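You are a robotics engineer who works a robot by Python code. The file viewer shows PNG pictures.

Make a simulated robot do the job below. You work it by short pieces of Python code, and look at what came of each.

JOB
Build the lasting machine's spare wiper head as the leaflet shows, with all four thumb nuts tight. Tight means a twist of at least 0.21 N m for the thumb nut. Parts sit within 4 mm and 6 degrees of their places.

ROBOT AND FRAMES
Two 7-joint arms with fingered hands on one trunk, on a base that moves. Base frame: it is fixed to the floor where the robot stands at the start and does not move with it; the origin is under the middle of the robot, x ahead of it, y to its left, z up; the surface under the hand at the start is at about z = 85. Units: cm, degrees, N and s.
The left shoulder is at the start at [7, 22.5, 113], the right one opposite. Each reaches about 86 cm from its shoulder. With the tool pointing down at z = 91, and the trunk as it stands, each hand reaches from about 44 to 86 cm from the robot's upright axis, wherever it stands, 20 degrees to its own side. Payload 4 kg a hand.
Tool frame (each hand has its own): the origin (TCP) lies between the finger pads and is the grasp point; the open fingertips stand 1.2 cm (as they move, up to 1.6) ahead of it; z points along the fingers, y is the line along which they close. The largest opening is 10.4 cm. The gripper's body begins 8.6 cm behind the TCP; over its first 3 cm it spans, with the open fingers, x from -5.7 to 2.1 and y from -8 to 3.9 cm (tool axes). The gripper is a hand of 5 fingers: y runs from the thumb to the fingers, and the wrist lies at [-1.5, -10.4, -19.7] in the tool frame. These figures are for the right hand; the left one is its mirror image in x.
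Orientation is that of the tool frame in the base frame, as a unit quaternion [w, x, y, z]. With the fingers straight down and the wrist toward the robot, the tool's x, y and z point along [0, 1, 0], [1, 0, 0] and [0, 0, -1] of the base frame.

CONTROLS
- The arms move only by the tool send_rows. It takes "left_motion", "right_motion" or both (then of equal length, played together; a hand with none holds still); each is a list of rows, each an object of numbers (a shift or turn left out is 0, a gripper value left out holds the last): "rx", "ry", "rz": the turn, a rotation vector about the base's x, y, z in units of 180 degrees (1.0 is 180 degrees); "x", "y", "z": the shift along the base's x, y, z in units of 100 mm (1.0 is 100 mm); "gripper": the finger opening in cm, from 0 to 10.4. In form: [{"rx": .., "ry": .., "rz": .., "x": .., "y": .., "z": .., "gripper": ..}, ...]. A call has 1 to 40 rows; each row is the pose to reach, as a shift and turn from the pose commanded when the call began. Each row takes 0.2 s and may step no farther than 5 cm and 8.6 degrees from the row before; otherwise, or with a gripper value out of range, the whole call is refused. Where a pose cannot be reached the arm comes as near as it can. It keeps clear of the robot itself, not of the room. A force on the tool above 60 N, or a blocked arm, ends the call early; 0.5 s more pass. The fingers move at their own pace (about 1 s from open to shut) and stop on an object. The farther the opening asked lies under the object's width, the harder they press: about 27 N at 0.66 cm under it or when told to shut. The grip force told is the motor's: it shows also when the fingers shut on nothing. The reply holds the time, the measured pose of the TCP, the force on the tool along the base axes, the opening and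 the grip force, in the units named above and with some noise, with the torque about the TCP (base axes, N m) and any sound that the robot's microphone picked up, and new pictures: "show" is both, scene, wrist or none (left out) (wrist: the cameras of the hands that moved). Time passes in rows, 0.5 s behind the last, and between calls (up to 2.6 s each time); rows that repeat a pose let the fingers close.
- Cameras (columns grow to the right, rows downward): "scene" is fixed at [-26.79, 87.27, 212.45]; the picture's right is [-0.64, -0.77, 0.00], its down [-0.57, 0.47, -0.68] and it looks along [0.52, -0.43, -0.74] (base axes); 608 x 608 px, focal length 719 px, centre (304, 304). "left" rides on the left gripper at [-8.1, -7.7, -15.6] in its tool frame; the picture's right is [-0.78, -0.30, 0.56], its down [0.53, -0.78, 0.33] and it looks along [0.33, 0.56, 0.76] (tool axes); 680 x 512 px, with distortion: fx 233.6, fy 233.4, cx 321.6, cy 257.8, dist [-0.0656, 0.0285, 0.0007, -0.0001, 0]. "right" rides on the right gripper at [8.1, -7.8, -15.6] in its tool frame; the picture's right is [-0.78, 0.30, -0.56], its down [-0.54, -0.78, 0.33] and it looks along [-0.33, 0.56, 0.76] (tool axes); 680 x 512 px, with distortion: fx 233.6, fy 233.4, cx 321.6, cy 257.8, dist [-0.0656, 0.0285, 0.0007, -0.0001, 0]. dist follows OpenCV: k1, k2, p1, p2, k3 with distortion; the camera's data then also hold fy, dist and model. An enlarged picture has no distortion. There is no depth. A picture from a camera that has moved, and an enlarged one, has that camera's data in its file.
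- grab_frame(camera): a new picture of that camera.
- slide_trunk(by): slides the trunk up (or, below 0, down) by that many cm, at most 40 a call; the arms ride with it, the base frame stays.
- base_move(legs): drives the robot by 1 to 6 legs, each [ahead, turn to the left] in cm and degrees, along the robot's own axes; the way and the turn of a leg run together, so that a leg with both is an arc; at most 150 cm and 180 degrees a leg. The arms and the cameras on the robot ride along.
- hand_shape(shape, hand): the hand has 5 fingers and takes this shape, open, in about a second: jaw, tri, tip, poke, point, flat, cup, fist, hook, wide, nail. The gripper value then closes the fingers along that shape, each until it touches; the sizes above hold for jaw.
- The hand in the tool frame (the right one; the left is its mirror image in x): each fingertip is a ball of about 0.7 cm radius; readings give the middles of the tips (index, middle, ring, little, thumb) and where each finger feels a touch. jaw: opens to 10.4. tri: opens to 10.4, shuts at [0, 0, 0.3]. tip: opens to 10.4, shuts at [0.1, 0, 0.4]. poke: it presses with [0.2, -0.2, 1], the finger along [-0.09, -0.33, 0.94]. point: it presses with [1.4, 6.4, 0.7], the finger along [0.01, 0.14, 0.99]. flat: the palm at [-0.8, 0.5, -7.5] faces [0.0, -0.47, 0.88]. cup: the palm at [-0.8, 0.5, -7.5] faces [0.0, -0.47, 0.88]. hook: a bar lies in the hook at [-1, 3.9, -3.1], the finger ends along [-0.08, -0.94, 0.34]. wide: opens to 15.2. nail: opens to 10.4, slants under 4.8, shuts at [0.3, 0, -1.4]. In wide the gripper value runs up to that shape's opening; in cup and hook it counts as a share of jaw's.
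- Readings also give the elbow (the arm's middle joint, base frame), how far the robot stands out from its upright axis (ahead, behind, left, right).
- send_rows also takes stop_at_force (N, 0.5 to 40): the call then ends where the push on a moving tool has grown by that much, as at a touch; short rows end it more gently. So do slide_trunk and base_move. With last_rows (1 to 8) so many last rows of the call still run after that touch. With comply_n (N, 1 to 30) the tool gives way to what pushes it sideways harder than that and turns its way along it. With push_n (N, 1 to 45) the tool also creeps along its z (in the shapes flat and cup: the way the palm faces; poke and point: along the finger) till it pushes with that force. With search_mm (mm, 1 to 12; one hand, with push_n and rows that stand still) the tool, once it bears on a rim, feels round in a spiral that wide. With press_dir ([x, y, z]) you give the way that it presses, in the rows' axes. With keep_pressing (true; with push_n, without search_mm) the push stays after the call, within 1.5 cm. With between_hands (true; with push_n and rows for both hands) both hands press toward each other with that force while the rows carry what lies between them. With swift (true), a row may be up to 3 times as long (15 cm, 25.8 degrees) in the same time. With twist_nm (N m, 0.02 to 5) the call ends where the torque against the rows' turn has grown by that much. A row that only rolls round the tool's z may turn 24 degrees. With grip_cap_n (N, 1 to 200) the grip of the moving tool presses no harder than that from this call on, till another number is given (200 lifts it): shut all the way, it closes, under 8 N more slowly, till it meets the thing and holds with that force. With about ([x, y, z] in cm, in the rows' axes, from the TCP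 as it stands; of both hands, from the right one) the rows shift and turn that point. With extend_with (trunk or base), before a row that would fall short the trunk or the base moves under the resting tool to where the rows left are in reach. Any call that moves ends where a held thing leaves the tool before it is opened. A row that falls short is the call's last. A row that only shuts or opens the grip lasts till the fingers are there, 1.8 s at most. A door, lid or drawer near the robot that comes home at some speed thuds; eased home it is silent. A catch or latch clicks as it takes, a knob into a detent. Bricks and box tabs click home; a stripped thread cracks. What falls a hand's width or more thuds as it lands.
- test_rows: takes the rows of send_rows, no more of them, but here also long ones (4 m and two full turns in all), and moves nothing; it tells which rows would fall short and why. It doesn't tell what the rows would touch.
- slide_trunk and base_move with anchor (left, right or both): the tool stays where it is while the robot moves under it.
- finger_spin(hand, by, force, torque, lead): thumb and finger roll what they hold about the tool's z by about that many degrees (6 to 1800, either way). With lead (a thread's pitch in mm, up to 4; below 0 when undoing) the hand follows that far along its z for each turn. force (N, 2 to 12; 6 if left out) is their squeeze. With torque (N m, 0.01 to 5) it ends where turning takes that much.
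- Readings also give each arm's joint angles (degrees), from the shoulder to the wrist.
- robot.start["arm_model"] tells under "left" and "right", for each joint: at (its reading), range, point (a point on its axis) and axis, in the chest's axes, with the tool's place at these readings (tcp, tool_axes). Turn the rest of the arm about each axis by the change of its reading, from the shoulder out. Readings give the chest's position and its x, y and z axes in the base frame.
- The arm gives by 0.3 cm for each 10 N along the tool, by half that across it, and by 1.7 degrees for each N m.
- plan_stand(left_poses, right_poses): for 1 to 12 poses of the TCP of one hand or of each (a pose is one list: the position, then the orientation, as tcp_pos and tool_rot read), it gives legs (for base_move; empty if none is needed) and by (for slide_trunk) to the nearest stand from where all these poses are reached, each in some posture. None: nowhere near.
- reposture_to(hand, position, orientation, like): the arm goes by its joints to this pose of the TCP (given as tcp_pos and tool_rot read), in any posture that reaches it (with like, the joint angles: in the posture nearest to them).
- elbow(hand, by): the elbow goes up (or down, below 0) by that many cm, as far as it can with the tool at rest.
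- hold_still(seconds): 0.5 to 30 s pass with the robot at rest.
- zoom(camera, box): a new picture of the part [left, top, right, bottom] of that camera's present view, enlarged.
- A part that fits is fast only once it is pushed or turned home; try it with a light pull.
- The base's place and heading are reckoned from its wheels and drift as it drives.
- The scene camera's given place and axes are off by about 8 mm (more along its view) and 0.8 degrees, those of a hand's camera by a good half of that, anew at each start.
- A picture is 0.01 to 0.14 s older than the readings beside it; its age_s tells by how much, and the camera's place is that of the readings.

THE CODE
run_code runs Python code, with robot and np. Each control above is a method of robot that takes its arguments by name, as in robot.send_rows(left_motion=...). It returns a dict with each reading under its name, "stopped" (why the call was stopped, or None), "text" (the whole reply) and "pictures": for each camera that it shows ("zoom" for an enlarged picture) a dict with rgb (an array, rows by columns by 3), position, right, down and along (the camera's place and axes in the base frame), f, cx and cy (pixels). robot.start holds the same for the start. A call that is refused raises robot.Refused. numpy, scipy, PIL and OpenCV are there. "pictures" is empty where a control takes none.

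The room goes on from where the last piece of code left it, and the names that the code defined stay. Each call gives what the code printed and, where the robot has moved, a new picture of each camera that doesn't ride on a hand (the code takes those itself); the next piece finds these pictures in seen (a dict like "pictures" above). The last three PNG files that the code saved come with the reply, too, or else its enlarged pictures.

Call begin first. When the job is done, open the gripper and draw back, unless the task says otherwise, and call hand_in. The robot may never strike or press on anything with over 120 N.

Request:
begin()

```text
The code runs in /workdir/runs/start0.
time_s: 0.0
left_tcp_pos: [49.57, 10.94, 111.13]
left_tool_rot: [0.001, 0.707, 0.707, 0.0]
left_wrist_force: [0.6, -0.2, -0.5]
left_ft_torque: [-0.01, -0.02, -0.01]
left_finger_gap: 10.36
left_gripper_force: 0.1
left_shape: jaw
left_fingertips: [[-0.68, 5.77, 0.33], [1.1, 5.97, 0.39], [2.78, 6.03, 0.05], [4.32, 5.59, -1.85], [-0.06, -5.86, 0.27]]
left_joint angles: [88.0, 30.7, -52.3, 114.3, 63.7, -115.2, 66.5]
left_elbow: [36.17, 38.11, 113.2]
right_tcp_pos: [46.51, -27.21, 115.07]
right_tool_rot: [0.0, 0.707, 0.707, 0.0]
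right_wrist_force: [-0.9, 0.4, -0.2]
right_ft_torque: [-0.04, 0.01, 0.0]
right_finger_gap: 10.36
right_gripper_force: 0.0
right_shape: jaw
right_fingertips: [[0.64, 5.78, 0.32], [-1.07, 5.92, 0.34], [-2.81, 5.88, -0.04], [-4.24, 5.72, -1.84], [0.03, -5.92, 0.26]]
right_joint angles: [-5.5, 130.6, 28.5, 117.0, 108.9, -59.3, 46.2]
right_elbow: [10.72, -46.99, 134.95]
trunk travel left (down, up): [-62.5, 31.5]
robot x, y, heading: [-0.16, -0.3, -0.1]
stands out: [57.2, 27.0, 45.6, 55.1]
chest position: [0.02, -0.04, 112.97]
chest axes: [[1.0, 0.0, -0.0002], [0.0, 1.0, 0.0001], [0.0002, -0.0001, 1.0]]
at 0 s; pictures: scene
```

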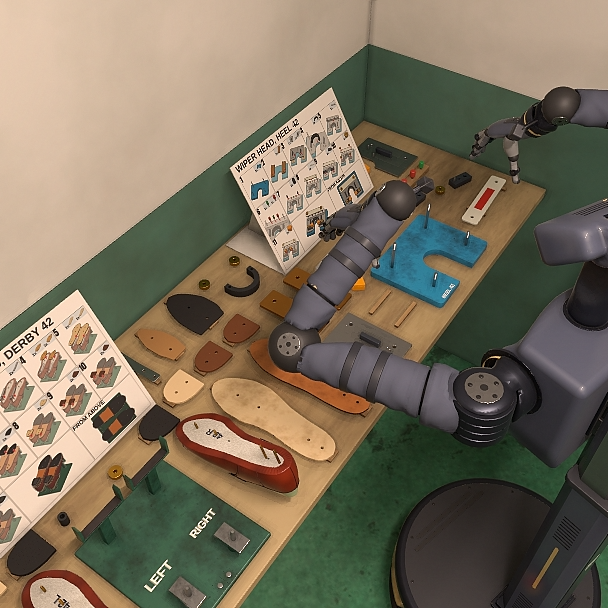

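```python
from PIL import Image
import cv2
def save(p,name):
    Image.fromarray(p['rgb'] if isinstance(p,dict) else p).save(name)
r=robot.zoom(camera='scene',box=[225,80,385,280]); print(r['text']); save(r['pictures']['zoom'],'a.png')
r=robot.grab_frame(camera='left'); print(r['text']);save(r['pictures']['left'],'b.png')
r=robot.grab_frame(camera='right'); save(r['pictures']['right'],'c.png')
print(robot.start.keys())
print(robot.start['arm_model'])
```

```text
3.04 times; it has an f, cx and cy of its own
taken
dict_keys(['stopped', 'text', 'time_s', 'left_tcp_pos', 'left_tool_rot', 'left_wrist_force', 'left_ft_torque', 'left_finger_gap', 'left_gripper_force', 'left_shape', 'left_fingertips', 'left_joint angles', 'left_elbow', 'right_tcp_pos', 'right_tool_rot', 'right_wrist_force', 'right_ft_torque', 'right_finger_gap', 'right_gripper_force', 'right_shape', 'right_fingertips', 'right_joint angles', 'right_elbow', 'trunk travel left (down, up)', 'robot x, y, heading', 'stands out', 'chest position', 'chest axes', 'pictures', 'arm_model'])
{'left': {'at': [88.05, 30.68, -52.26, 114.31, 63.69, -115.17, 66.48], 'range': [[-66.0, 170.0], [-23.0, 147.0], [-147.0, 147.0], [2.0, 144.0], [-164.0, 164.0], [-115.0, 115.0], [-172.0, 172.0]], 'point': [[6.98, 15.51, 0.01], [6.98, 22.51, 0.01], [15.49, 27.56, -0.28], [36.19, 37.98, 0.24], [38.43, 30.12, 6.2], [39.12, 12.63, 17.95], [42.43, 12.63, 13.55]], 'axis': [[0.0, -1.0, 0.0001], [0.0339, 0.0001, 0.9994], [-0.8596, -0.5102, 0.0292], [0.2853, -0.5264, -0.8009], [-0.0325, 0.8299, -0.557], [-0.7322, -0.3991, -0.5519], [-0.6019, 0.0, 0.7986]], 'slides': [False, False, False, False, False, False, False], 'tcp': [49.57, 11.13, -1.78], 'tool_axes': [[-0.0001, 1.0, -0.0001], [1.0, 0.0001, 0.0001], [0.0001, -0.0001, -1.0]]}, 'right': {'at':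 [-5.55, 130.63, 28.49, 117.02, 108.91, -59.33, 46.21], 'range': [[-66.0, 170.0], [-23.0, 147.0], [-147.0, 147.0], [2.0, 144.0], [-164.0, 164.0], [-115.0, 115.0], [-172.0, 172.0]], 'point': [[6.98, -15.49, 0.01], [6.98, -22.49, 0.01], [7.6, -30.01, 6.43], [10.87, -46.92, 21.95], [19.57, -41.82, 22.87], [36.05, -28.72, 21.83], [39.36, -28.72, 17.44]], 'axis': [[0.0, -1.0, 0.0001], [-0.9953, 0.0, 0.0965], [0.0628, -0.7589, 0.6481], [-0.4104, 0.5723, 0.7099], [0.7818, 0.6215, -0.049], [0.577, -0.6915, 0.4346], [0.602, 0.0005, -0.7985]], 'slides': [False, False, False, False, False, False, False], 'tcp': [46.5, -27.21, 2.11], 'tool_axes': [[-0.0008, 1.0, 0.0], [1.0, 0.0008, 0.0003], [0.0003, 0.0, -1.0]]}}
at 0 s; pictures: a.png, b.png, c.png
```

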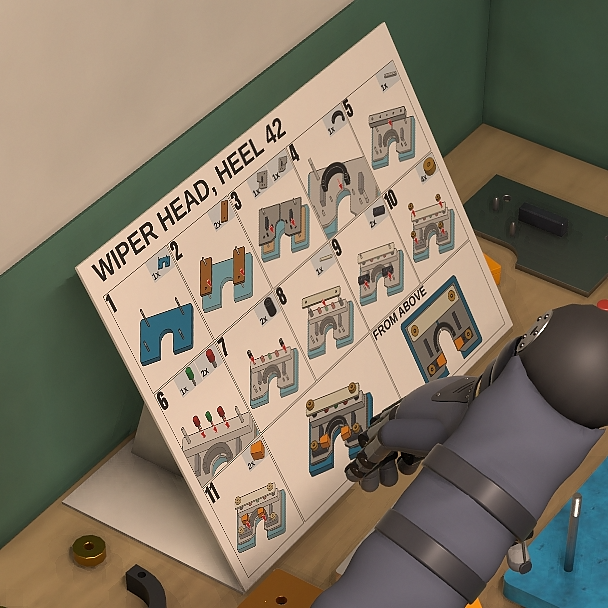

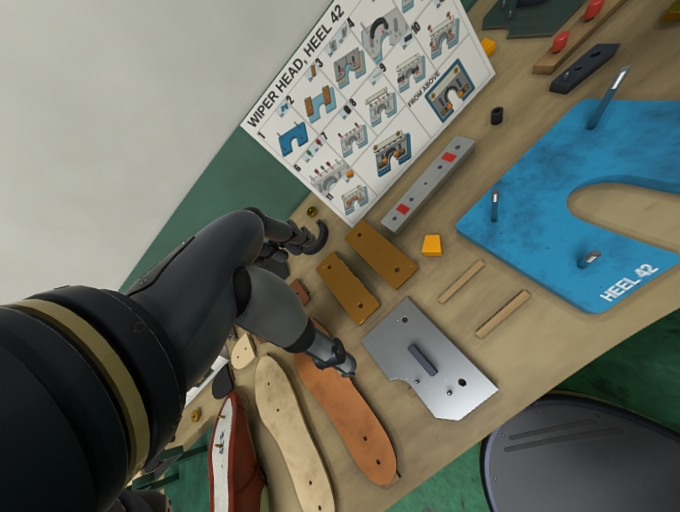

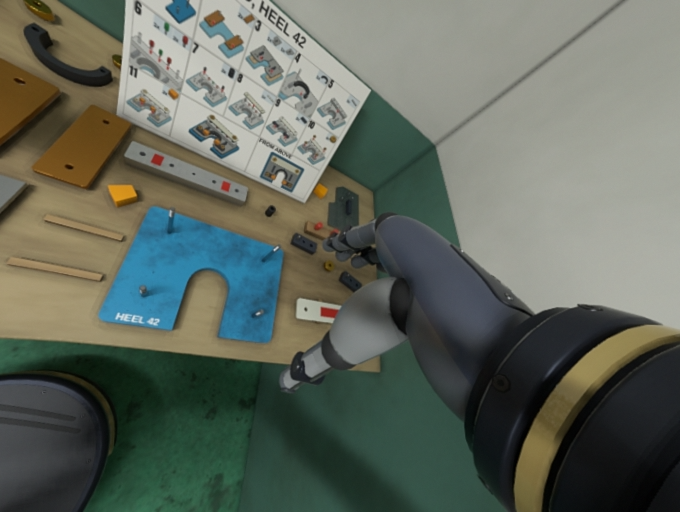

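```python
r=robot.zoom(camera='right',box=[110,0,250,140]); print(r['text']); save(r['pictures']['zoom'],'a.png')
r=robot.zoom(camera='right',box=[230,20,380,170]); print(r['text']); save(r['pictures']['zoom'],'b.png')
r=robot.zoom(camera='right',box=[180,90,320,220]); print(r['text']); save(r['pictures']['zoom'],'c.png')
print({k:v for k,v in r['pictures']['zoom'].items() if k!='rgb'})
```

```text
3.47 times; it has an f, cx and cy of its own
3.22 times; it has an f, cx and cy of its own
3.75 times; it has an f, cx and cy of its own
{'position': array([ 38.87, -19.11, 130.66]), 'right': array([ 0.2961, -0.776 ,  0.5569]), 'down': array([-0.7765, -0.5351, -0.3327]), 'along': array([ 0.5562, -0.3339, -0.761 ]), 'f': 876.3, 'cx': 618.7, 'cy': 655.4, 'age_s': 0.04}
at 0 s; pictures: a.png, b.png, c.png
```

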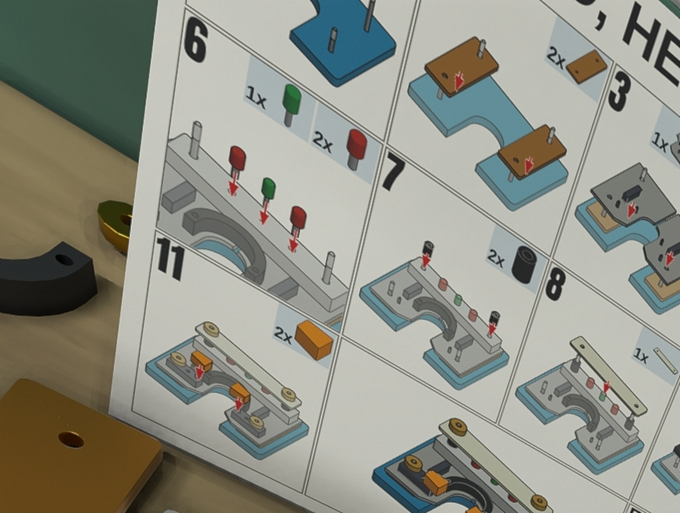

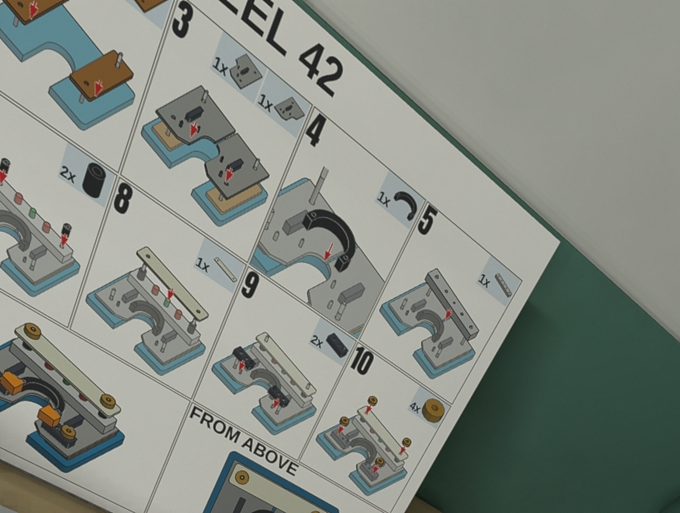

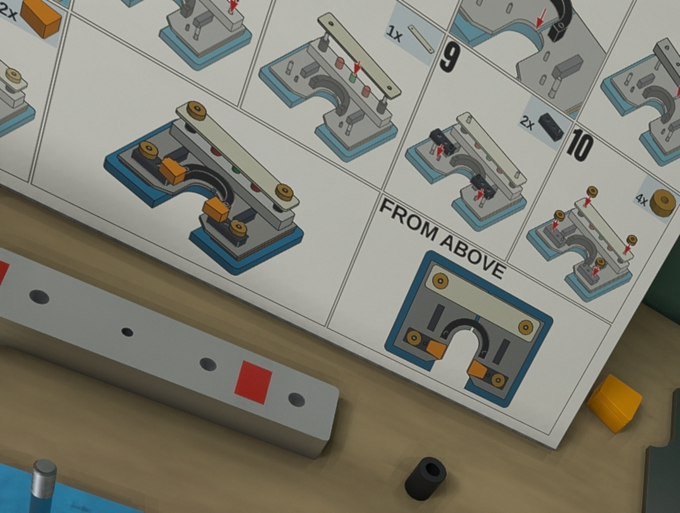

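```python
import time
from scipy.spatial.transform import Rotation as Rot
def q2R(q): return Rot.from_quat([q[1],q[2],q[3],q[0]]).as_matrix()
def R2q(R):
    q=Rot.from_matrix(R).as_quat(); return [q[3],q[0],q[1],q[2]]
DIST=np.array([-0.0656,0.0285,0.0007,-0.0001,0])
r=robot.zoom(camera='scene',box=[350,110,550,310]); save(r['pictures']['zoom'],'a.png')
r=robot.zoom(camera='scene',box=[180,220,380,420]); save(r['pictures']['zoom'],'b.png')
r=robot.zoom(camera='scene',box=[0,380,230,608]); save(r['pictures']['zoom'],'c.png')
r=robot.grab_frame(camera='right')
print({k:v for k,v in r['pictures']['right'].items() if k!='rgb'})
print({k:v for k,v in r.items() if k!='pictures'})
```

```text
{'position': array([ 38.87, -19.11, 130.66]), 'right': array([ 0.2961, -0.776 ,  0.5569]), 'down': array([-0.7765, -0.5351, -0.3327]), 'along': array([ 0.5562, -0.3339, -0.761 ]), 'f': 233.6, 'cx': 321.6, 'cy': 257.8, 'fy': 233.4, 'dist': array([-0.0656,  0.0285,  0.0007, -0.0001,  0.    ]), 'model': 'radial', 'age_s': 0.04}
{'stopped': None, 'text': 'taken', 'taken': ''}
at 0 s; pictures: a.png, b.png, c.png
```

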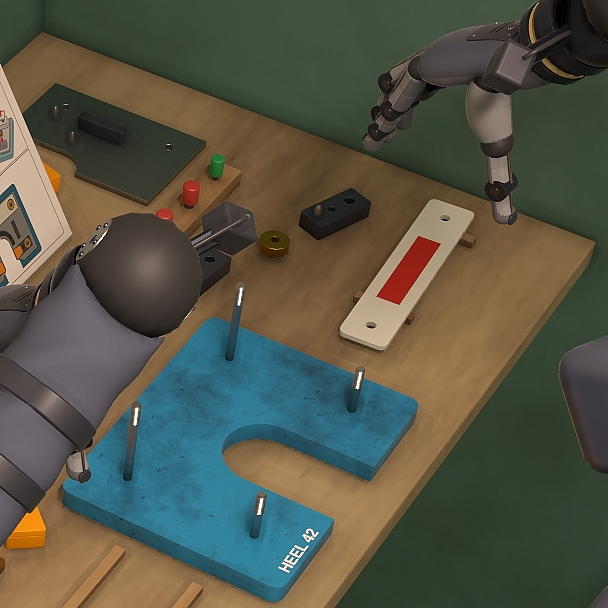

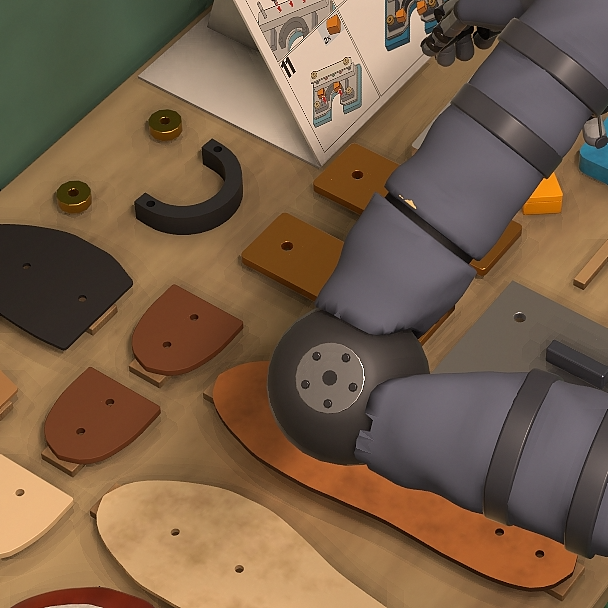

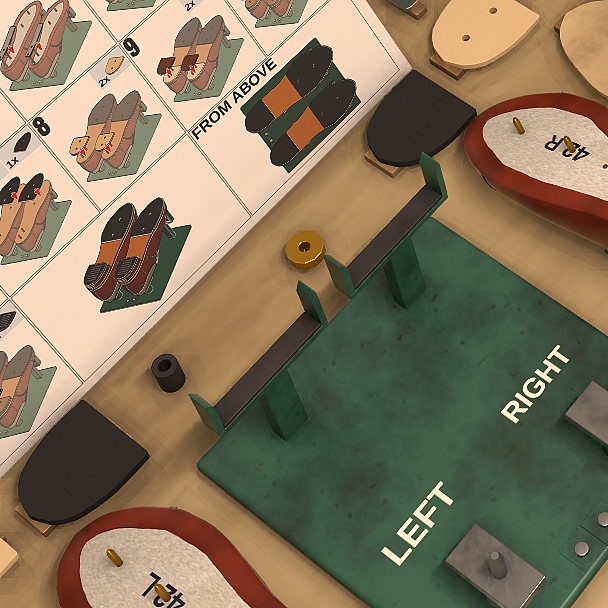

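```python
def camR(p): return np.array([p['right'],p['down'],p['along']],float)
def proj(p,P):
    P=np.asarray(P,float); sh=P.shape[:-1]
    c=(P.reshape(-1,3)-np.array(p['position']))@camR(p).T
    z=np.where(c[:,2]>1e-3,c[:,2],np.nan)
    x=c[:,0]/z; y=c[:,1]/z
    if p.get('dist') is not None:
        k1,k2,p1,p2,k3=p['dist']; r2=x*x+y*y
        d=1+k1*r2+k2*r2*r2+k3*r2**3
        x,y=x*d+2*p1*x*y+p2*(r2+2*x*x), y*d+p1*(r2+2*y*y)+2*p2*x*y
    return np.stack([p['f']*x+p['cx'],p.get('fy',p['f'])*y+p['cy']],-1).reshape(sh+(2,))
def ray(p,u,v):
    x=(u-p['cx'])/p['f']; y=(v-p['cy'])/p.get('fy',p['f'])
    if p.get('dist') is not None:
        k1,k2,p1,p2,k3=p['dist']; x0,y0=x,y
        for i in range(30):
            r2=x*x+y*y; d=1+k1*r2+k2*r2*r2+k3*r2**3
            x=(x0-(2*p1*x*y+p2*(r2+2*x*x)))/d; y=(y0-(p1*(r2+2*y*y)+2*p2*x*y))/d
    d=np.array([x,y,1.0])@camR(p); return d/np.linalg.norm(d)
def px(p,u,v,z):
    d=ray(p,u,v); o=np.array(p['position'],float); return o+d*(z-o[2])/d[2]
def tri(obs):
    A=np.zeros((3,3));b=np.zeros(3)
    for p,u,v in obs:
        d=ray(p,u,v);M=np.eye(3)-np.outer(d,d);A+=M;b+=M@np.array(p['position'])
    X=np.linalg.solve(A,b)
    return X,[np.round(np.linalg.norm(np.cross(X-np.array(p['position']),ray(p,u,v))),2) for p,u,v in obs]
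def ortho(p,xr,yr,z,s=10,grid=5,lab=True):
    # up = +x, left = +y
    H=int(round((xr[1]-xr[0])*s));W=int(round((yr[1]-yr[0])*s))
    X=xr[1]-(np.arange(H)+.5)/s;Y=yr[1]-(np.arange(W)+.5)/s
    XX,YY=np.meshgrid(X,Y,indexing='ij')
    uv=proj(p,np.stack([XX,YY,np.full_like(XX,z)],-1))
    uv=np.nan_to_num(uv,nan=-10).astype(np.float32)
    im=cv2.remap(np.ascontiguousarray(p['rgb']),uv[...,0],uv[...,1],cv2.INTER_CUBIC)
    if grid:
        ov=im.copy()
        for x in np.arange(np.ceil(xr[0]/grid)*grid,xr[1]+1e-6,grid):
            v=int(round((xr[1]-x)*s-.5));cv2.line(ov,(0,v),(W,v),(255,255,255),1)
        for y in np.arange(np.ceil(yr[0]/grid)*grid,yr[1]+1e-6,grid):
            u=int(round((yr[1]-y)*s-.5));cv2.line(ov,(u,0),(u,H),(255,255,255),1)
        im=cv2.addWeighted(ov,.3,im,.7,0)
        for x in np.arange(np.ceil(xr[0]/grid)*grid,xr[1]+1e-6,grid):
            v=int(round((xr[1]-x)*s-.5));cv2.putText(im,'%g'%x,(2,v-2),0,.4,(255,255,0),1)
        for y in np.arange(np.ceil(yr[0]/grid)*grid,yr[1]+1e-6,grid):
            u=int(round((yr[1]-y)*s-.5));cv2.putText(im,'%g'%y,(u+2,12),0,.4,(0,255,255),1)
    return im
sc=robot.grab_frame(camera='scene')['pictures']['scene']
pl=robot.grab_frame(camera='left')['pictures']['left']
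pr=robot.grab_frame(camera='right')['pictures']['right']
save(ortho(sc,(25,95),(-60,100),85,7),'a.png')
save(ortho(pl,(25,95),(-60,60),85,8),'b.png')
save(ortho(pr,(25,95),(-60,60),85,8),'c.png')
```

```text
at 0 s; pictures: a.png, b.png, c.png
```

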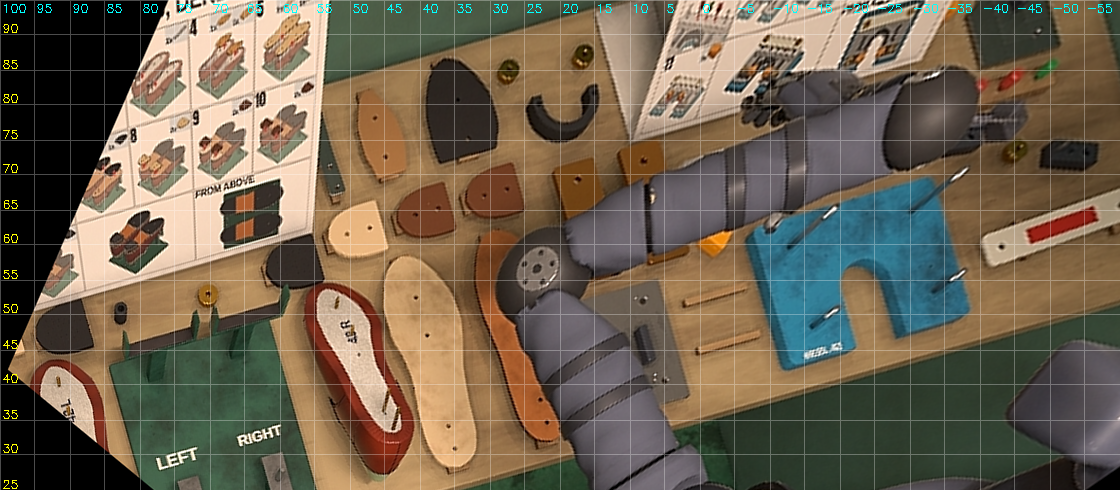

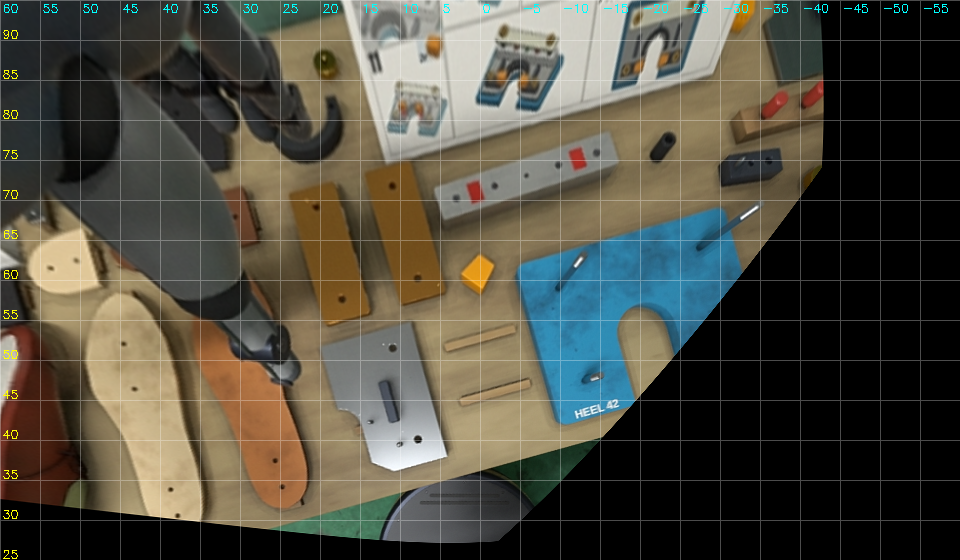

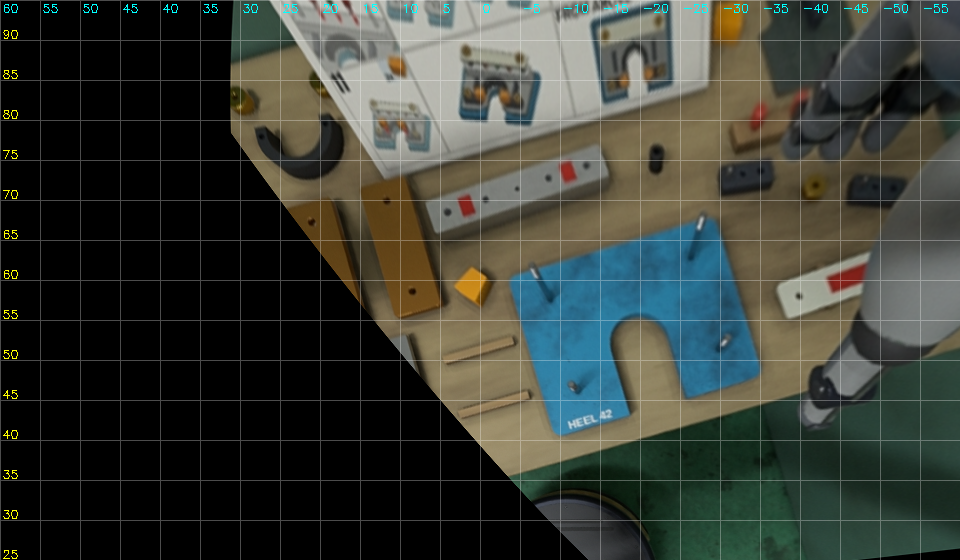

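```python
S={}
def upd(r):
    for k,v in r.items():
        if k not in('pictures',): S[k]=v
    return r
upd(robot.start)
R0=np.array([[0,1,0],[1,0,0],[0,0,-1.]])
def Rz(a): return Rot.from_euler('z',a,degrees=True).as_matrix()
def Rv(v): return Rot.from_rotvec(np.radians(v)).as_matrix()
def Rd(yaw,pitch=0,roll=0):
    # pitch>0: fingers point forward (wrist sinks); roll about the forward axis
    return Rz(yaw)@Rv([0,-pitch,0])@Rv([roll,0,0])@R0
def P(h): return np.array(S[h+'_tcp_pos'],float)
def RR(h): return q2R(S[h+'_tool_rot'])
def F(h): return np.array(S[h+'_wrist_force'],float)
def yawof(R): return np.degrees(np.arctan2(R[1,1],R[0,1]))
def row(dp,rv=(0,0,0),g=None):
    d=dict(x=float(dp[0])/10,y=float(dp[1])/10,z=float(dp[2])/10,rx=float(rv[0])/180,ry=float(rv[1])/180,rz=float(rv[2])/180)
    if g is not None: d['gripper']=float(g)
    return d
def mkrows(h,pos=None,R=None,g=None,v=3.0,w=7.0,n=None,ease=True):
    dp=np.zeros(3) if pos is None else np.array(pos,float)-P(h)
    rv=np.zeros(3) if R is None else np.degrees(Rot.from_matrix(R@RR(h).T).as_rotvec())
    if n is None: n=int(max(1,np.ceil(np.linalg.norm(dp)/v),np.ceil(np.linalg.norm(rv)/w)))
    return [row(dp*(i+1)/n,rv*(i+1)/n,g) for i in range(n)]
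def st(h):
    R=RR(h)
    print(h[0].upper(),'t%.0f'%S['time_s'],'p',P(h).round(2),'yaw %.1f'%yawof(R),'z',R[:,2].round(3),'F',S[h+'_wrist_force'],'T',S[h+'_ft_torque'],'gap',S[h+'_finger_gap'],'gf',S[h+'_gripper_force'],'stop:',S.get('stopped'))
KNOWN=('time_s','left_','right_','trunk travel','robot x','stands out','chest ')
def extra(r):
    for l in r['text'].split('\n'):
        if not l.startswith(KNOWN): print('  >',l)
        elif l.startswith(('left_','right_')) and l.split(':')[0].split('_',1)[1] not in('tcp_pos','tool_rot','wrist_force','ft_torque','finger_gap','gripper_force','shape','fingertips','joint angles','elbow'): print('  >',l)
def send(h,rows,q=False,**kw):
    r=upd(robot.send_rows(**{h+'_motion':rows},**kw))
    if not q: st(h)
    extra(r); return r
def mv(h,pos=None,R=None,g=None,v=3.0,w=7.0,q=False,**kw):
    while True:
        rows=mkrows(h,pos,R,g,v,w)
        r=send(h,rows[:40],q=q,**kw)
        if len(rows)<=40 or r['stopped']: return r
def rel(h,d,**kw): return mv(h,P(h)+np.array(d,float),**kw)
def test(h,pos,R):
    r=robot.test_rows(**{h+'_motion':mkrows(h,pos,R)[:40]}); print(r['text']); return r
def grab(c): return robot.grab_frame(camera=c)['pictures'][c]
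def zoom(c,box): return robot.zoom(camera=c,box=[int(b) for b in box])['pictures']['zoom']
test('left',[50,20,111],Rd(-20))
test('left',[55,25,111],Rd(0))
test('right',[55,-15,108],Rd(30))
test('right',[55,-15,108],Rd(48,15))
r=upd(robot.hold_still(seconds=0.5));print(r['text'])
```

```text
every row is in reach
left fingertips at the last pose, as now bent (base frame): [[55.3, 17.6, 110.8], [55.9, 19.2, 110.7], [56.6, 20.8, 111.1], [56.8, 22.3, 113.0], [44.5, 22.2, 110.9]]
every row is in reach
left fingertips at the last pose, as now bent (base frame): [[60.8, 24.6, 110.8], [60.9, 26.3, 110.7], [61.0, 28.0, 111.1], [60.7, 29.5, 113.0], [49.1, 25.2, 110.9]]
every row is in reach
right fingertips at the last pose, as now bent (base frame): [[59.7, -11.6, 107.7], [60.7, -13.0, 107.6], [61.5, -14.5, 108.0], [62.1, -15.9, 109.9], [49.9, -18.0, 107.8]]
every row is in reach
right fingertips at the last pose, as now bent (base frame): [[58.4, -10.4, 109.2], [59.7, -11.4, 109.2], [60.9, -12.6, 109.6], [61.6, -14.2, 111.3], [51.2, -19.2, 106.3]]
time_s: 0.5
left_tcp_pos: [49.57, 10.95, 111.13]
left_tool_rot: [0.001, 0.707, 0.707, 0.0]
left_wrist_force: [0.2, 0.5, 0.2]
left_mean force: [0.27, -0.09, -0.05]
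left_ft_torque: [-0.02, 0.01, -0.01]
left_finger_gap: 10.36
left_gripper_force: 0.1
left_shape: jaw
left_fingertips: [[-0.68, 5.77, 0.33], [1.1, 5.97, 0.39], [2.78, 6.03, 0.05], [4.32, 5.59, -1.85], [-0.06, -5.86, 0.27]]
left_joint angles: [88.0, 30.7, -52.3, 114.3, 63.7, -115.2, 66.5]
left_elbow: [36.17, 38.11, 113.2]
right_tcp_pos: [46.5, -27.21, 115.08]
right_tool_rot: [0.0, 0.707, 0.707, 0.0]
right_wrist_force: [0.5, -0.1, -0.3]
right_mean force: [0.06, 0.01, 0.25]
right_ft_torque: [-0.03, 0.0, -0.01]
right_finger_gap: 10.36
right_gripper_force: 0.0
right_shape: jaw
right_fingertips: [[0.64, 5.78, 0.32], [-1.07, 5.92, 0.34], [-2.81, 5.88, -0.04], [-4.24, 5.72, -1.84], [0.03, -5.92, 0.26]]
right_joint angles: [-5.5, 130.6, 28.5, 117.0, 108.9, -59.3, 46.2]
right_elbow: [10.72, -46.99, 134.95]
trunk travel left (down, up): [-62.5, 31.5]
robot x, y, heading: [-0.16, -0.3, -0.1]
stands out: [57.2, 27.0, 45.6, 55.1]
chest position: [0.02, -0.04, 112.97]
chest axes: [[1.0, 0.0, -0.0002], [0.0, 1.0, 0.0001], [0.0002, -0.0001, 1.0]]
at 1 s; pictures: scene
```

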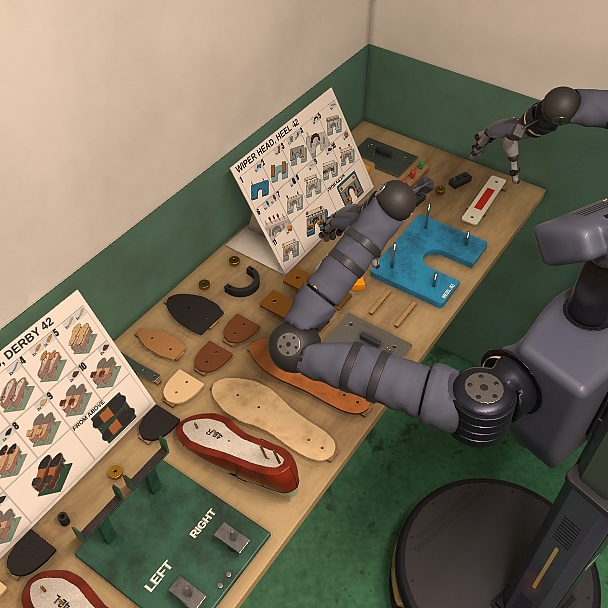

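```python
mv('left',[55,32,111],Rd(0))
mv('right',[62,-14,106],Rd(45,15))
pr=grab('right');save(pr,'a.png')
pl=grab('left');save(pl,'b.png')
print(S['left_elbow'],S['right_elbow'],S['left_joint angles'],S['right_joint angles'])
```

```text
L t3 p [ 54.92  32.17 111.03] yaw 0.0 z [ 0.003 -0.003 -1.   ] F [-0.4, -0.2, 0.3] T [-0.01, -0.05, -0.04] gap 10.36 gf 0.2 stop: None
  > left joints allow a turn about the tool's z of: [110.0, -130.0]
R t5 p [ 62.05 -14.13 106.  ] yaw 44.8 z [ 0.179  0.183 -0.967] F [1.0, 0.2, 0.0] T [-0.06, 0.03, -0.04] gap 10.35 gf 0.1 stop: None
  > right joints allow a turn about the tool's z of: [20.0, -50.0]
[24.31, 50.33, 114.74] [27.62, -44.62, 126.29] [91.8, 61.4, -59.4, 102.9, 74.1, -92.4, 36.8] [-55.0, 135.3, 56.3, 94.5, 120.5, -29.6, -8.3]
at 5 s; pictures: scene, a.png, b.png
```

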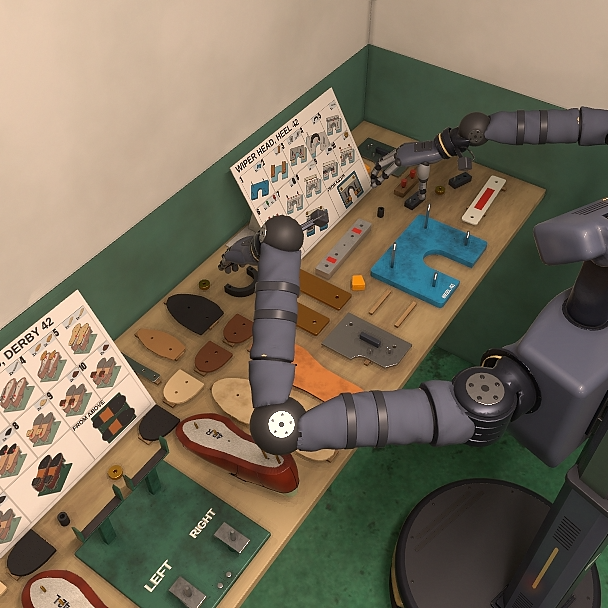

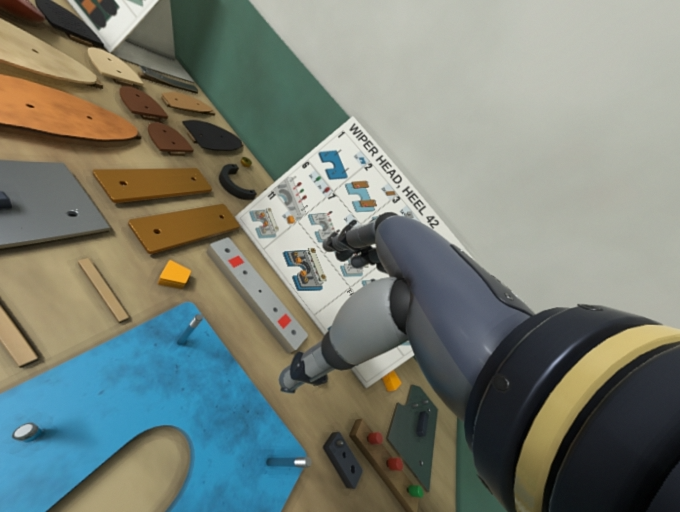

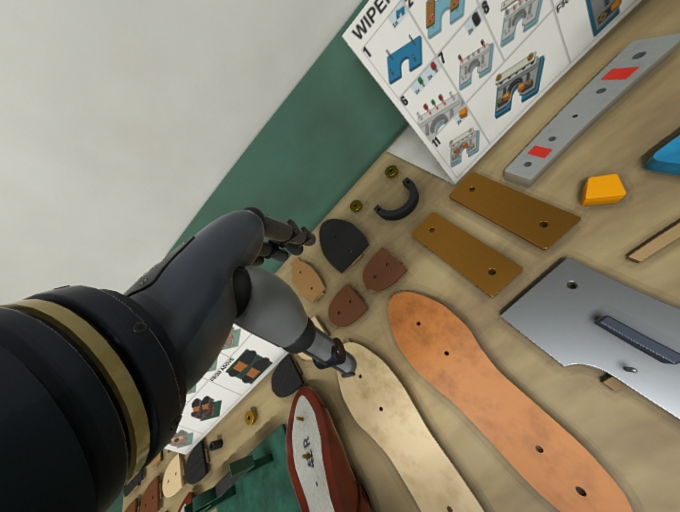

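```python
mv('right',[62,-24,108],Rd(15,12))
pr=grab('right');save(pr,'a.png')
print(S['right_elbow'],S['right_joint angles'])
```

```text
R t6 p [ 61.98 -23.83 108.16] yaw 15.4 z [ 0.204  0.057 -0.977] F [0.1, -0.2, -0.4] T [-0.01, 0.02, 0.03] gap 10.35 gf 0.0 stop: None
  > right joints allow a turn about the tool's z of: [80.0, -100.0]
[22.41, -44.76, 131.91] [-35.5, 135.6, 35.6, 101.2, 95.8, -31.0, 37.3]
at 6 s; pictures: scene, a.png
```

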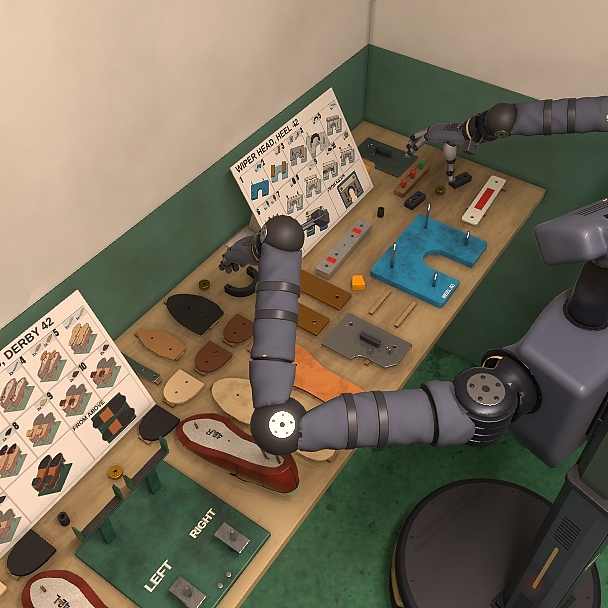

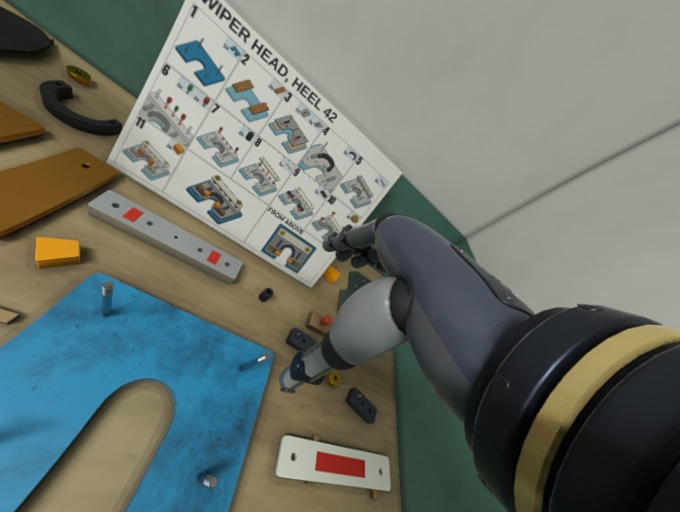

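```python
def planeimg(p,O,U,V,W,H):
    # O origin, U,V world step per pixel
    jj,ii=np.meshgrid(np.arange(W)+.5,np.arange(H)+.5)
    Pw=O+jj[...,None]*U+ii[...,None]*V
    uv=np.nan_to_num(proj(p,Pw),nan=-10).astype(np.float32)
    return cv2.remap(np.ascontiguousarray(p['rgb']),uv[...,0],uv[...,1],cv2.INTER_CUBIC)
def zoomat(c,p,pts,minw=113):
    uv=proj(p,np.array(pts,float)).reshape(-1,2)
    lo=uv.min(0);hi=uv.max(0);ce=(lo+hi)/2
    Hh,Ww=p['rgb'].shape[:2]
    w=max(hi[0]-lo[0],(hi[1]-lo[1])*Ww/Hh,minw)*1.03;hh=w*Hh/Ww
    l=np.clip(ce[0]-w/2,0,max(0,Ww-w));t=np.clip(ce[1]-hh/2,0,max(0,Hh-hh))
    return zoom(c,[l,t,min(Ww,l+w),min(Hh,t+hh)])
BL=px(pr,107,161,85.3);BR=px(pr,311,287,85.3);print(BL,BR)
TR,e=tri([(pr,402,172),(sc,332,87.5)]);print(TR,e)
up=TR-BR;ac=BR-BL;print(np.linalg.norm(up),np.linalg.norm(ac),up@ac)
TL=BL+up
def leaf(u0,u1,v0,v1,W=900):
    pts=[TL+ac*u-up*v for u in(u0,u1) for v in(v0,v1)]
    z=zoomat('right',pr,pts)
    H=int(W*(v1-v0)*np.linalg.norm(up)/((u1-u0)*np.linalg.norm(ac)))
    return planeimg(z,pts[0],ac*(u1-u0)/W,-up*(v1-v0)/H,W,H)
save(np.hstack([leaf(0,.22,.1,.42,600),leaf(.2,.42,.1,.42,600)]),'a.png')
save(np.hstack([leaf(.39,.61,.1,.42,600),leaf(.58,.8,.1,.42,600)]),'b.png')
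save(np.hstack([leaf(.78,1,.1,.42,600),leaf(0,.22,.38,.7,600)]),'c.png')
```

```text
[72.58930687 11.68697732 85.3       ] [ 84.15290501 -28.61482189  85.3       ]
[ 98.34047648 -24.83773043 112.15910188] [np.float64(1.05), np.float64(1.05)]
30.60988333686354 41.92793605486239 11.835793465242881
at 6 s; pictures: a.png, b.png, c.png
```

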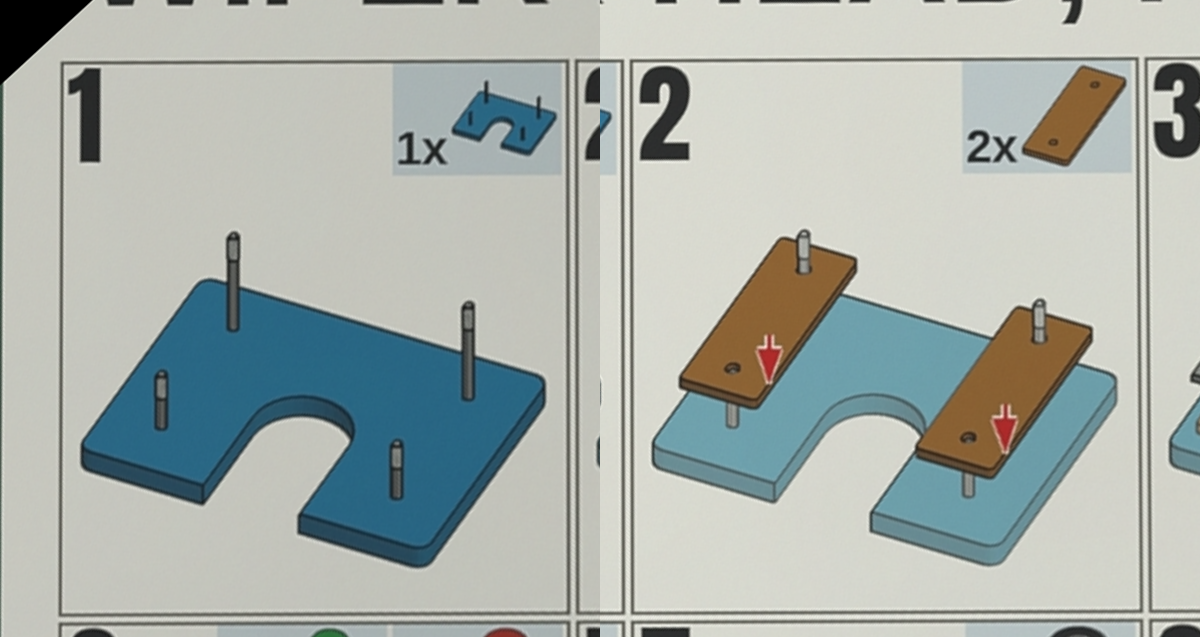

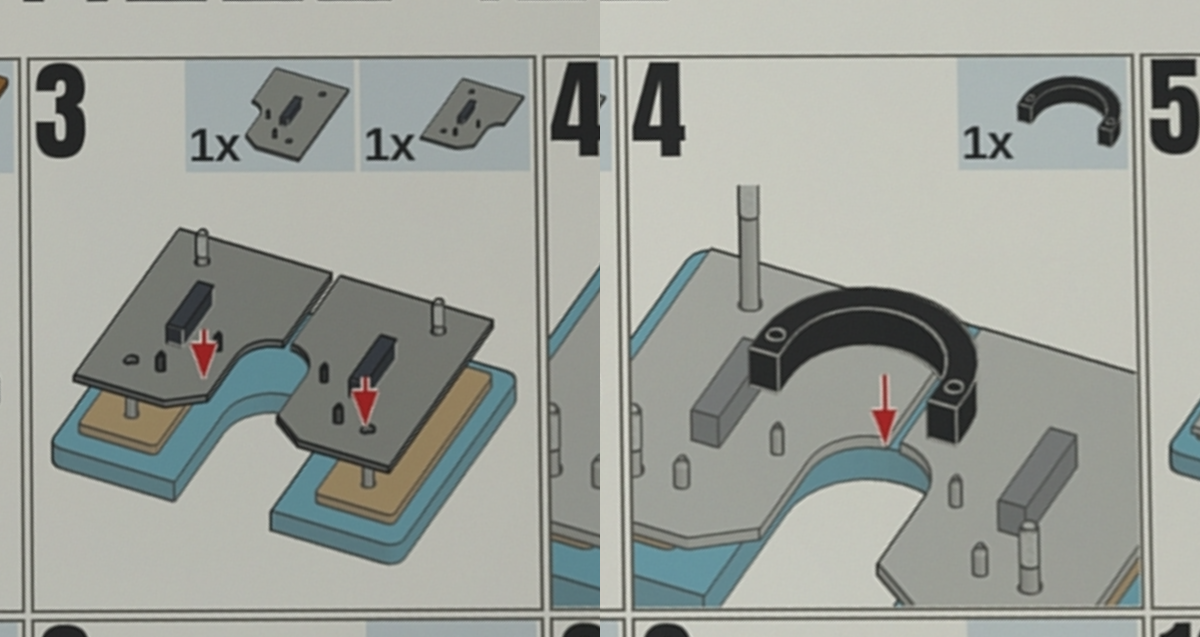

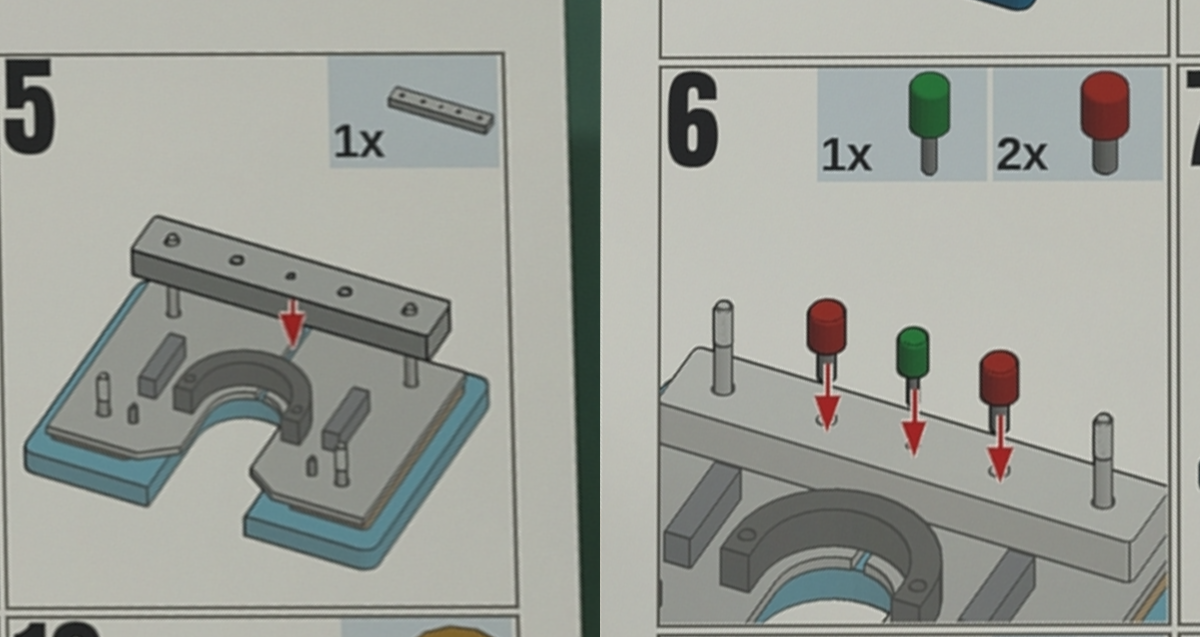

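```python
save(np.hstack([leaf(.2,.42,.38,.7,600),leaf(.39,.61,.38,.7,600)]),'a.png')
save(np.hstack([leaf(.58,.8,.38,.7,600),leaf(.78,1,.38,.7,600)]),'b.png')
save(np.hstack([leaf(0,.22,.68,1,600),leaf(.3,.52,.68,1,600),leaf(.68,.9,.68,1,600)]),'c.png')
```

```text
at 6 s; pictures: a.png, b.png, c.png
```

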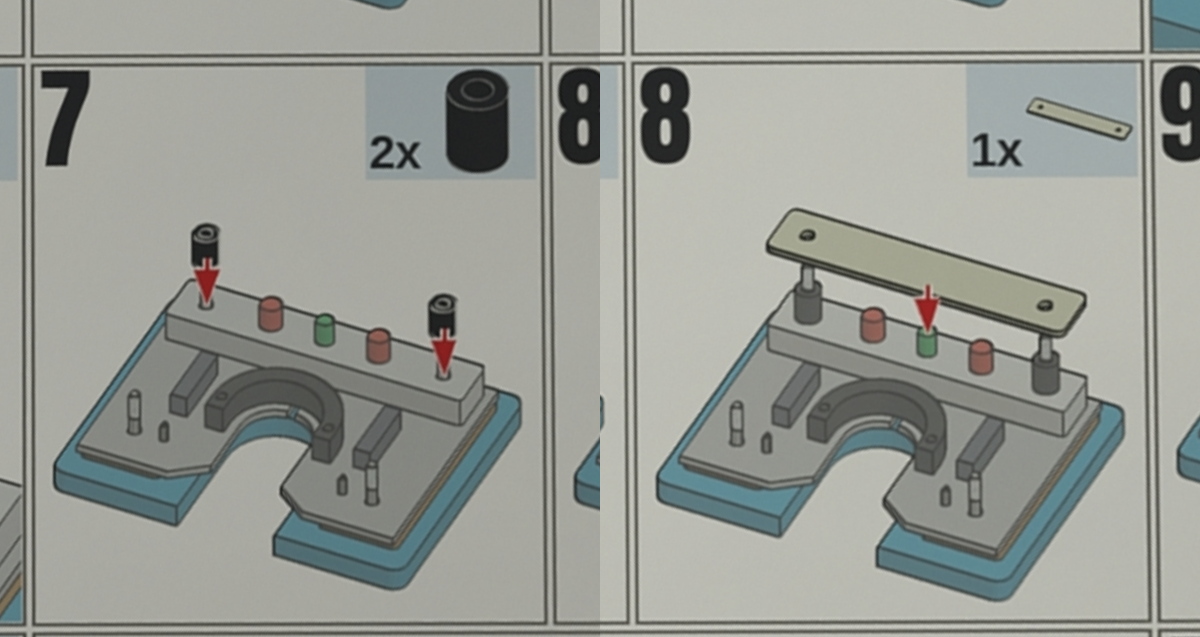

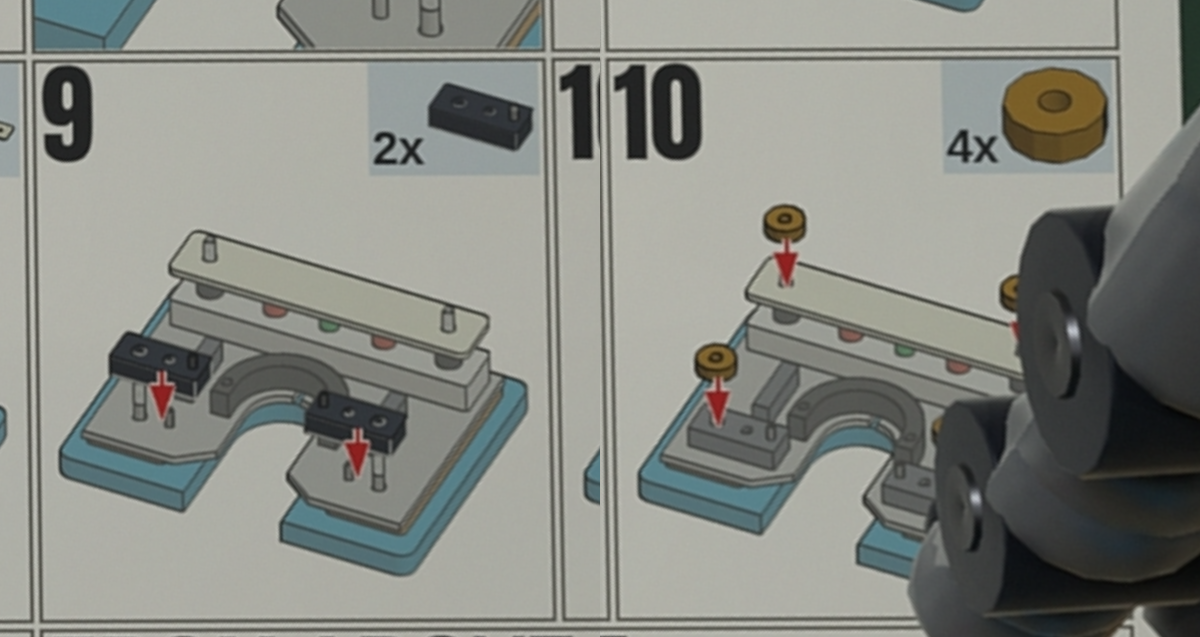

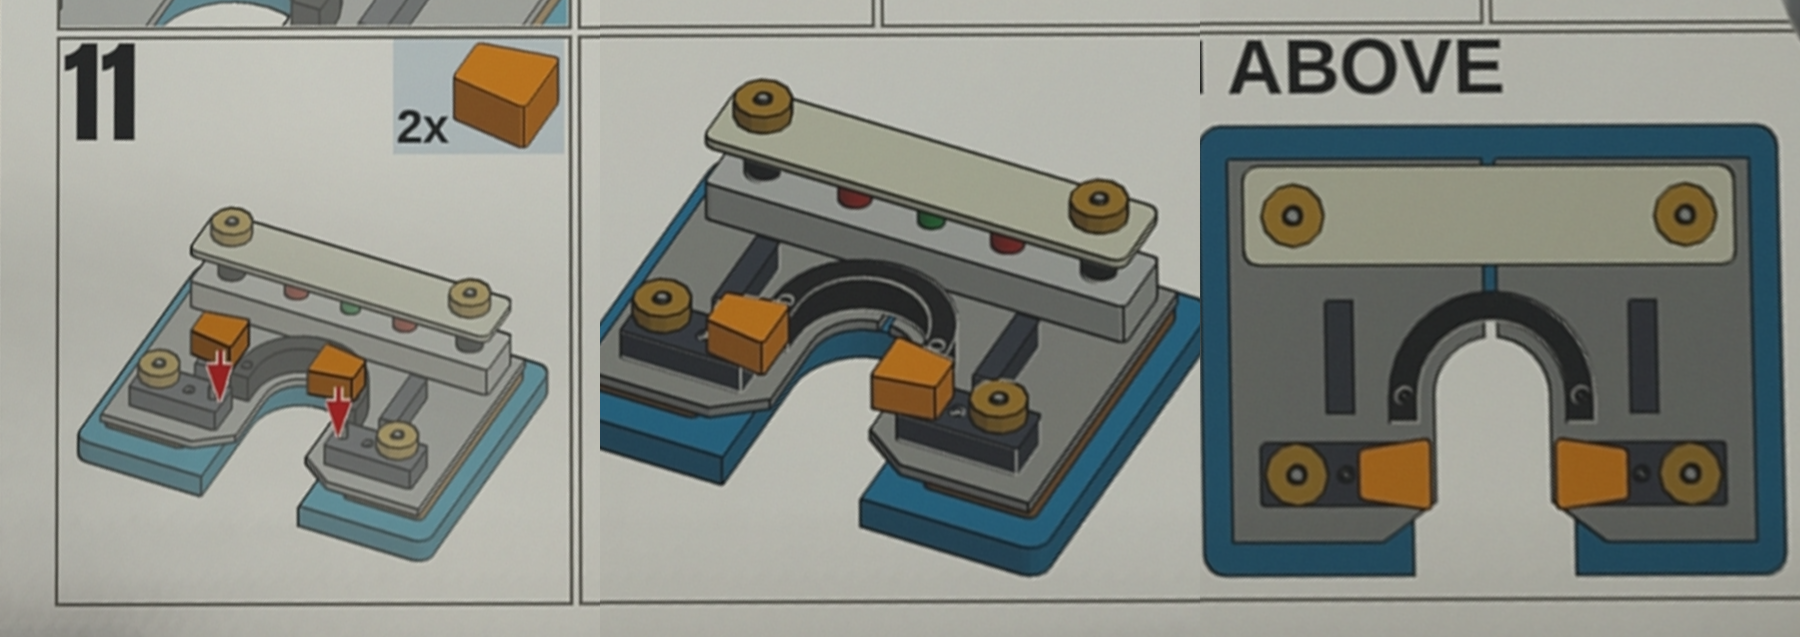

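```python
CAL={'left':np.zeros(6),'right':np.zeros(6),'scene':np.zeros(6)}
def corr(p,c,cal=None):
    cal=CAL[c] if cal is None else cal
    Rc=camR(p); U,_,Vt=np.linalg.svd(Rc); Rc=U@Vt
    q=dict(p); q['position']=np.array(p['position'],float)+cal[:3]@Rc
    Rn=Rv(cal[3:])@Rc
    q['right'],q['down'],q['along']=Rn; q['raw']=p; q['cam']=c
    return q
def grab(c): return corr(robot.grab_frame(camera=c)['pictures'][c],c)
def zoom(c,box): return corr(robot.zoom(camera=c,box=[int(round(b)) for b in box])['pictures']['zoom'],c)
HM=np.array([(272,398),(315,235),(390,205),(445,225),(535,300),(680,315),(680,512),(475,512),(455,415),(410,352),(335,395)],np.float32)
def visible(p,c,X,m=12):
    uv=proj(p,np.array(X,float))
    if np.isnan(uv).any(): return False
    u,v=uv
    Hh,Ww=p['rgb'].shape[:2]
    if not(m<u<Ww-m and m<v<Hh-m): return False
    if c=='scene': return True
    if c=='left': u=643-u
    return cv2.pointPolygonTest(HM,(float(u),float(v)),True)<-m
def patch(c,p,X,half=3,s=40,U=(0,-1,0),V=(-1,0,0)):
    X=np.array(X,float);U=np.array(U,float);V=np.array(V,float)
    z=zoomat(c,p,[X+a*half*U+b*half*V for a in(-1,1) for b in(-1,1)],minw=113 if c!='scene' else 101)
    n=int(2*half*s)
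    return planeimg(z,X-half*U-half*V,U/s,V/s,n,n),z
mv('right',[56,-26,108],Rd(10,0))
pr=grab('right')
ua=ac/np.linalg.norm(ac);va=-up/np.linalg.norm(up); va=va-ua*(va@ua);va/=np.linalg.norm(va)
TG={'r1':[np.array([67.,1.,87.]),(0,-1,0),(-1,0,0)],'r2':[np.array([70.5,-11.5,87.]),(0,-1,0),(-1,0,0)],'txt':[np.array([42.5,-13.5,86.5]),(0,-1,0),(-1,0,0)],
'fin':[TL+ac*.41-up*.84,ua,va],'abv':[TL+ac*.78-up*.84,ua,va],'p1':[TL+ac*.11-up*.3,ua,va],'p4':[TL+ac*.69-up*.28,ua,va]}
ims=[]
for k,(X,U,V) in TG.items():
    print(k,visible(pr,'right',X));im,z=patch('right',pr,X,3,40,U,V);ims.append(im)
save(np.hstack(ims),'a.png');save(pr,'b.png')
```

```text
R t7 p [ 55.94 -26.08 107.95] yaw 9.8 z [-0.001 -0.004 -1.   ] F [-0.1, 0.2, -0.6] T [0.0, 0.02, -0.04] gap 10.35 gf 0.1 stop: None
  > right joints allow a turn about the tool's z of: [90.0, -120.0]
r1 True
r2 True
txt True
fin True
abv True
p1 False
p4 True
at 7 s; pictures: scene, a.png, b.png
```

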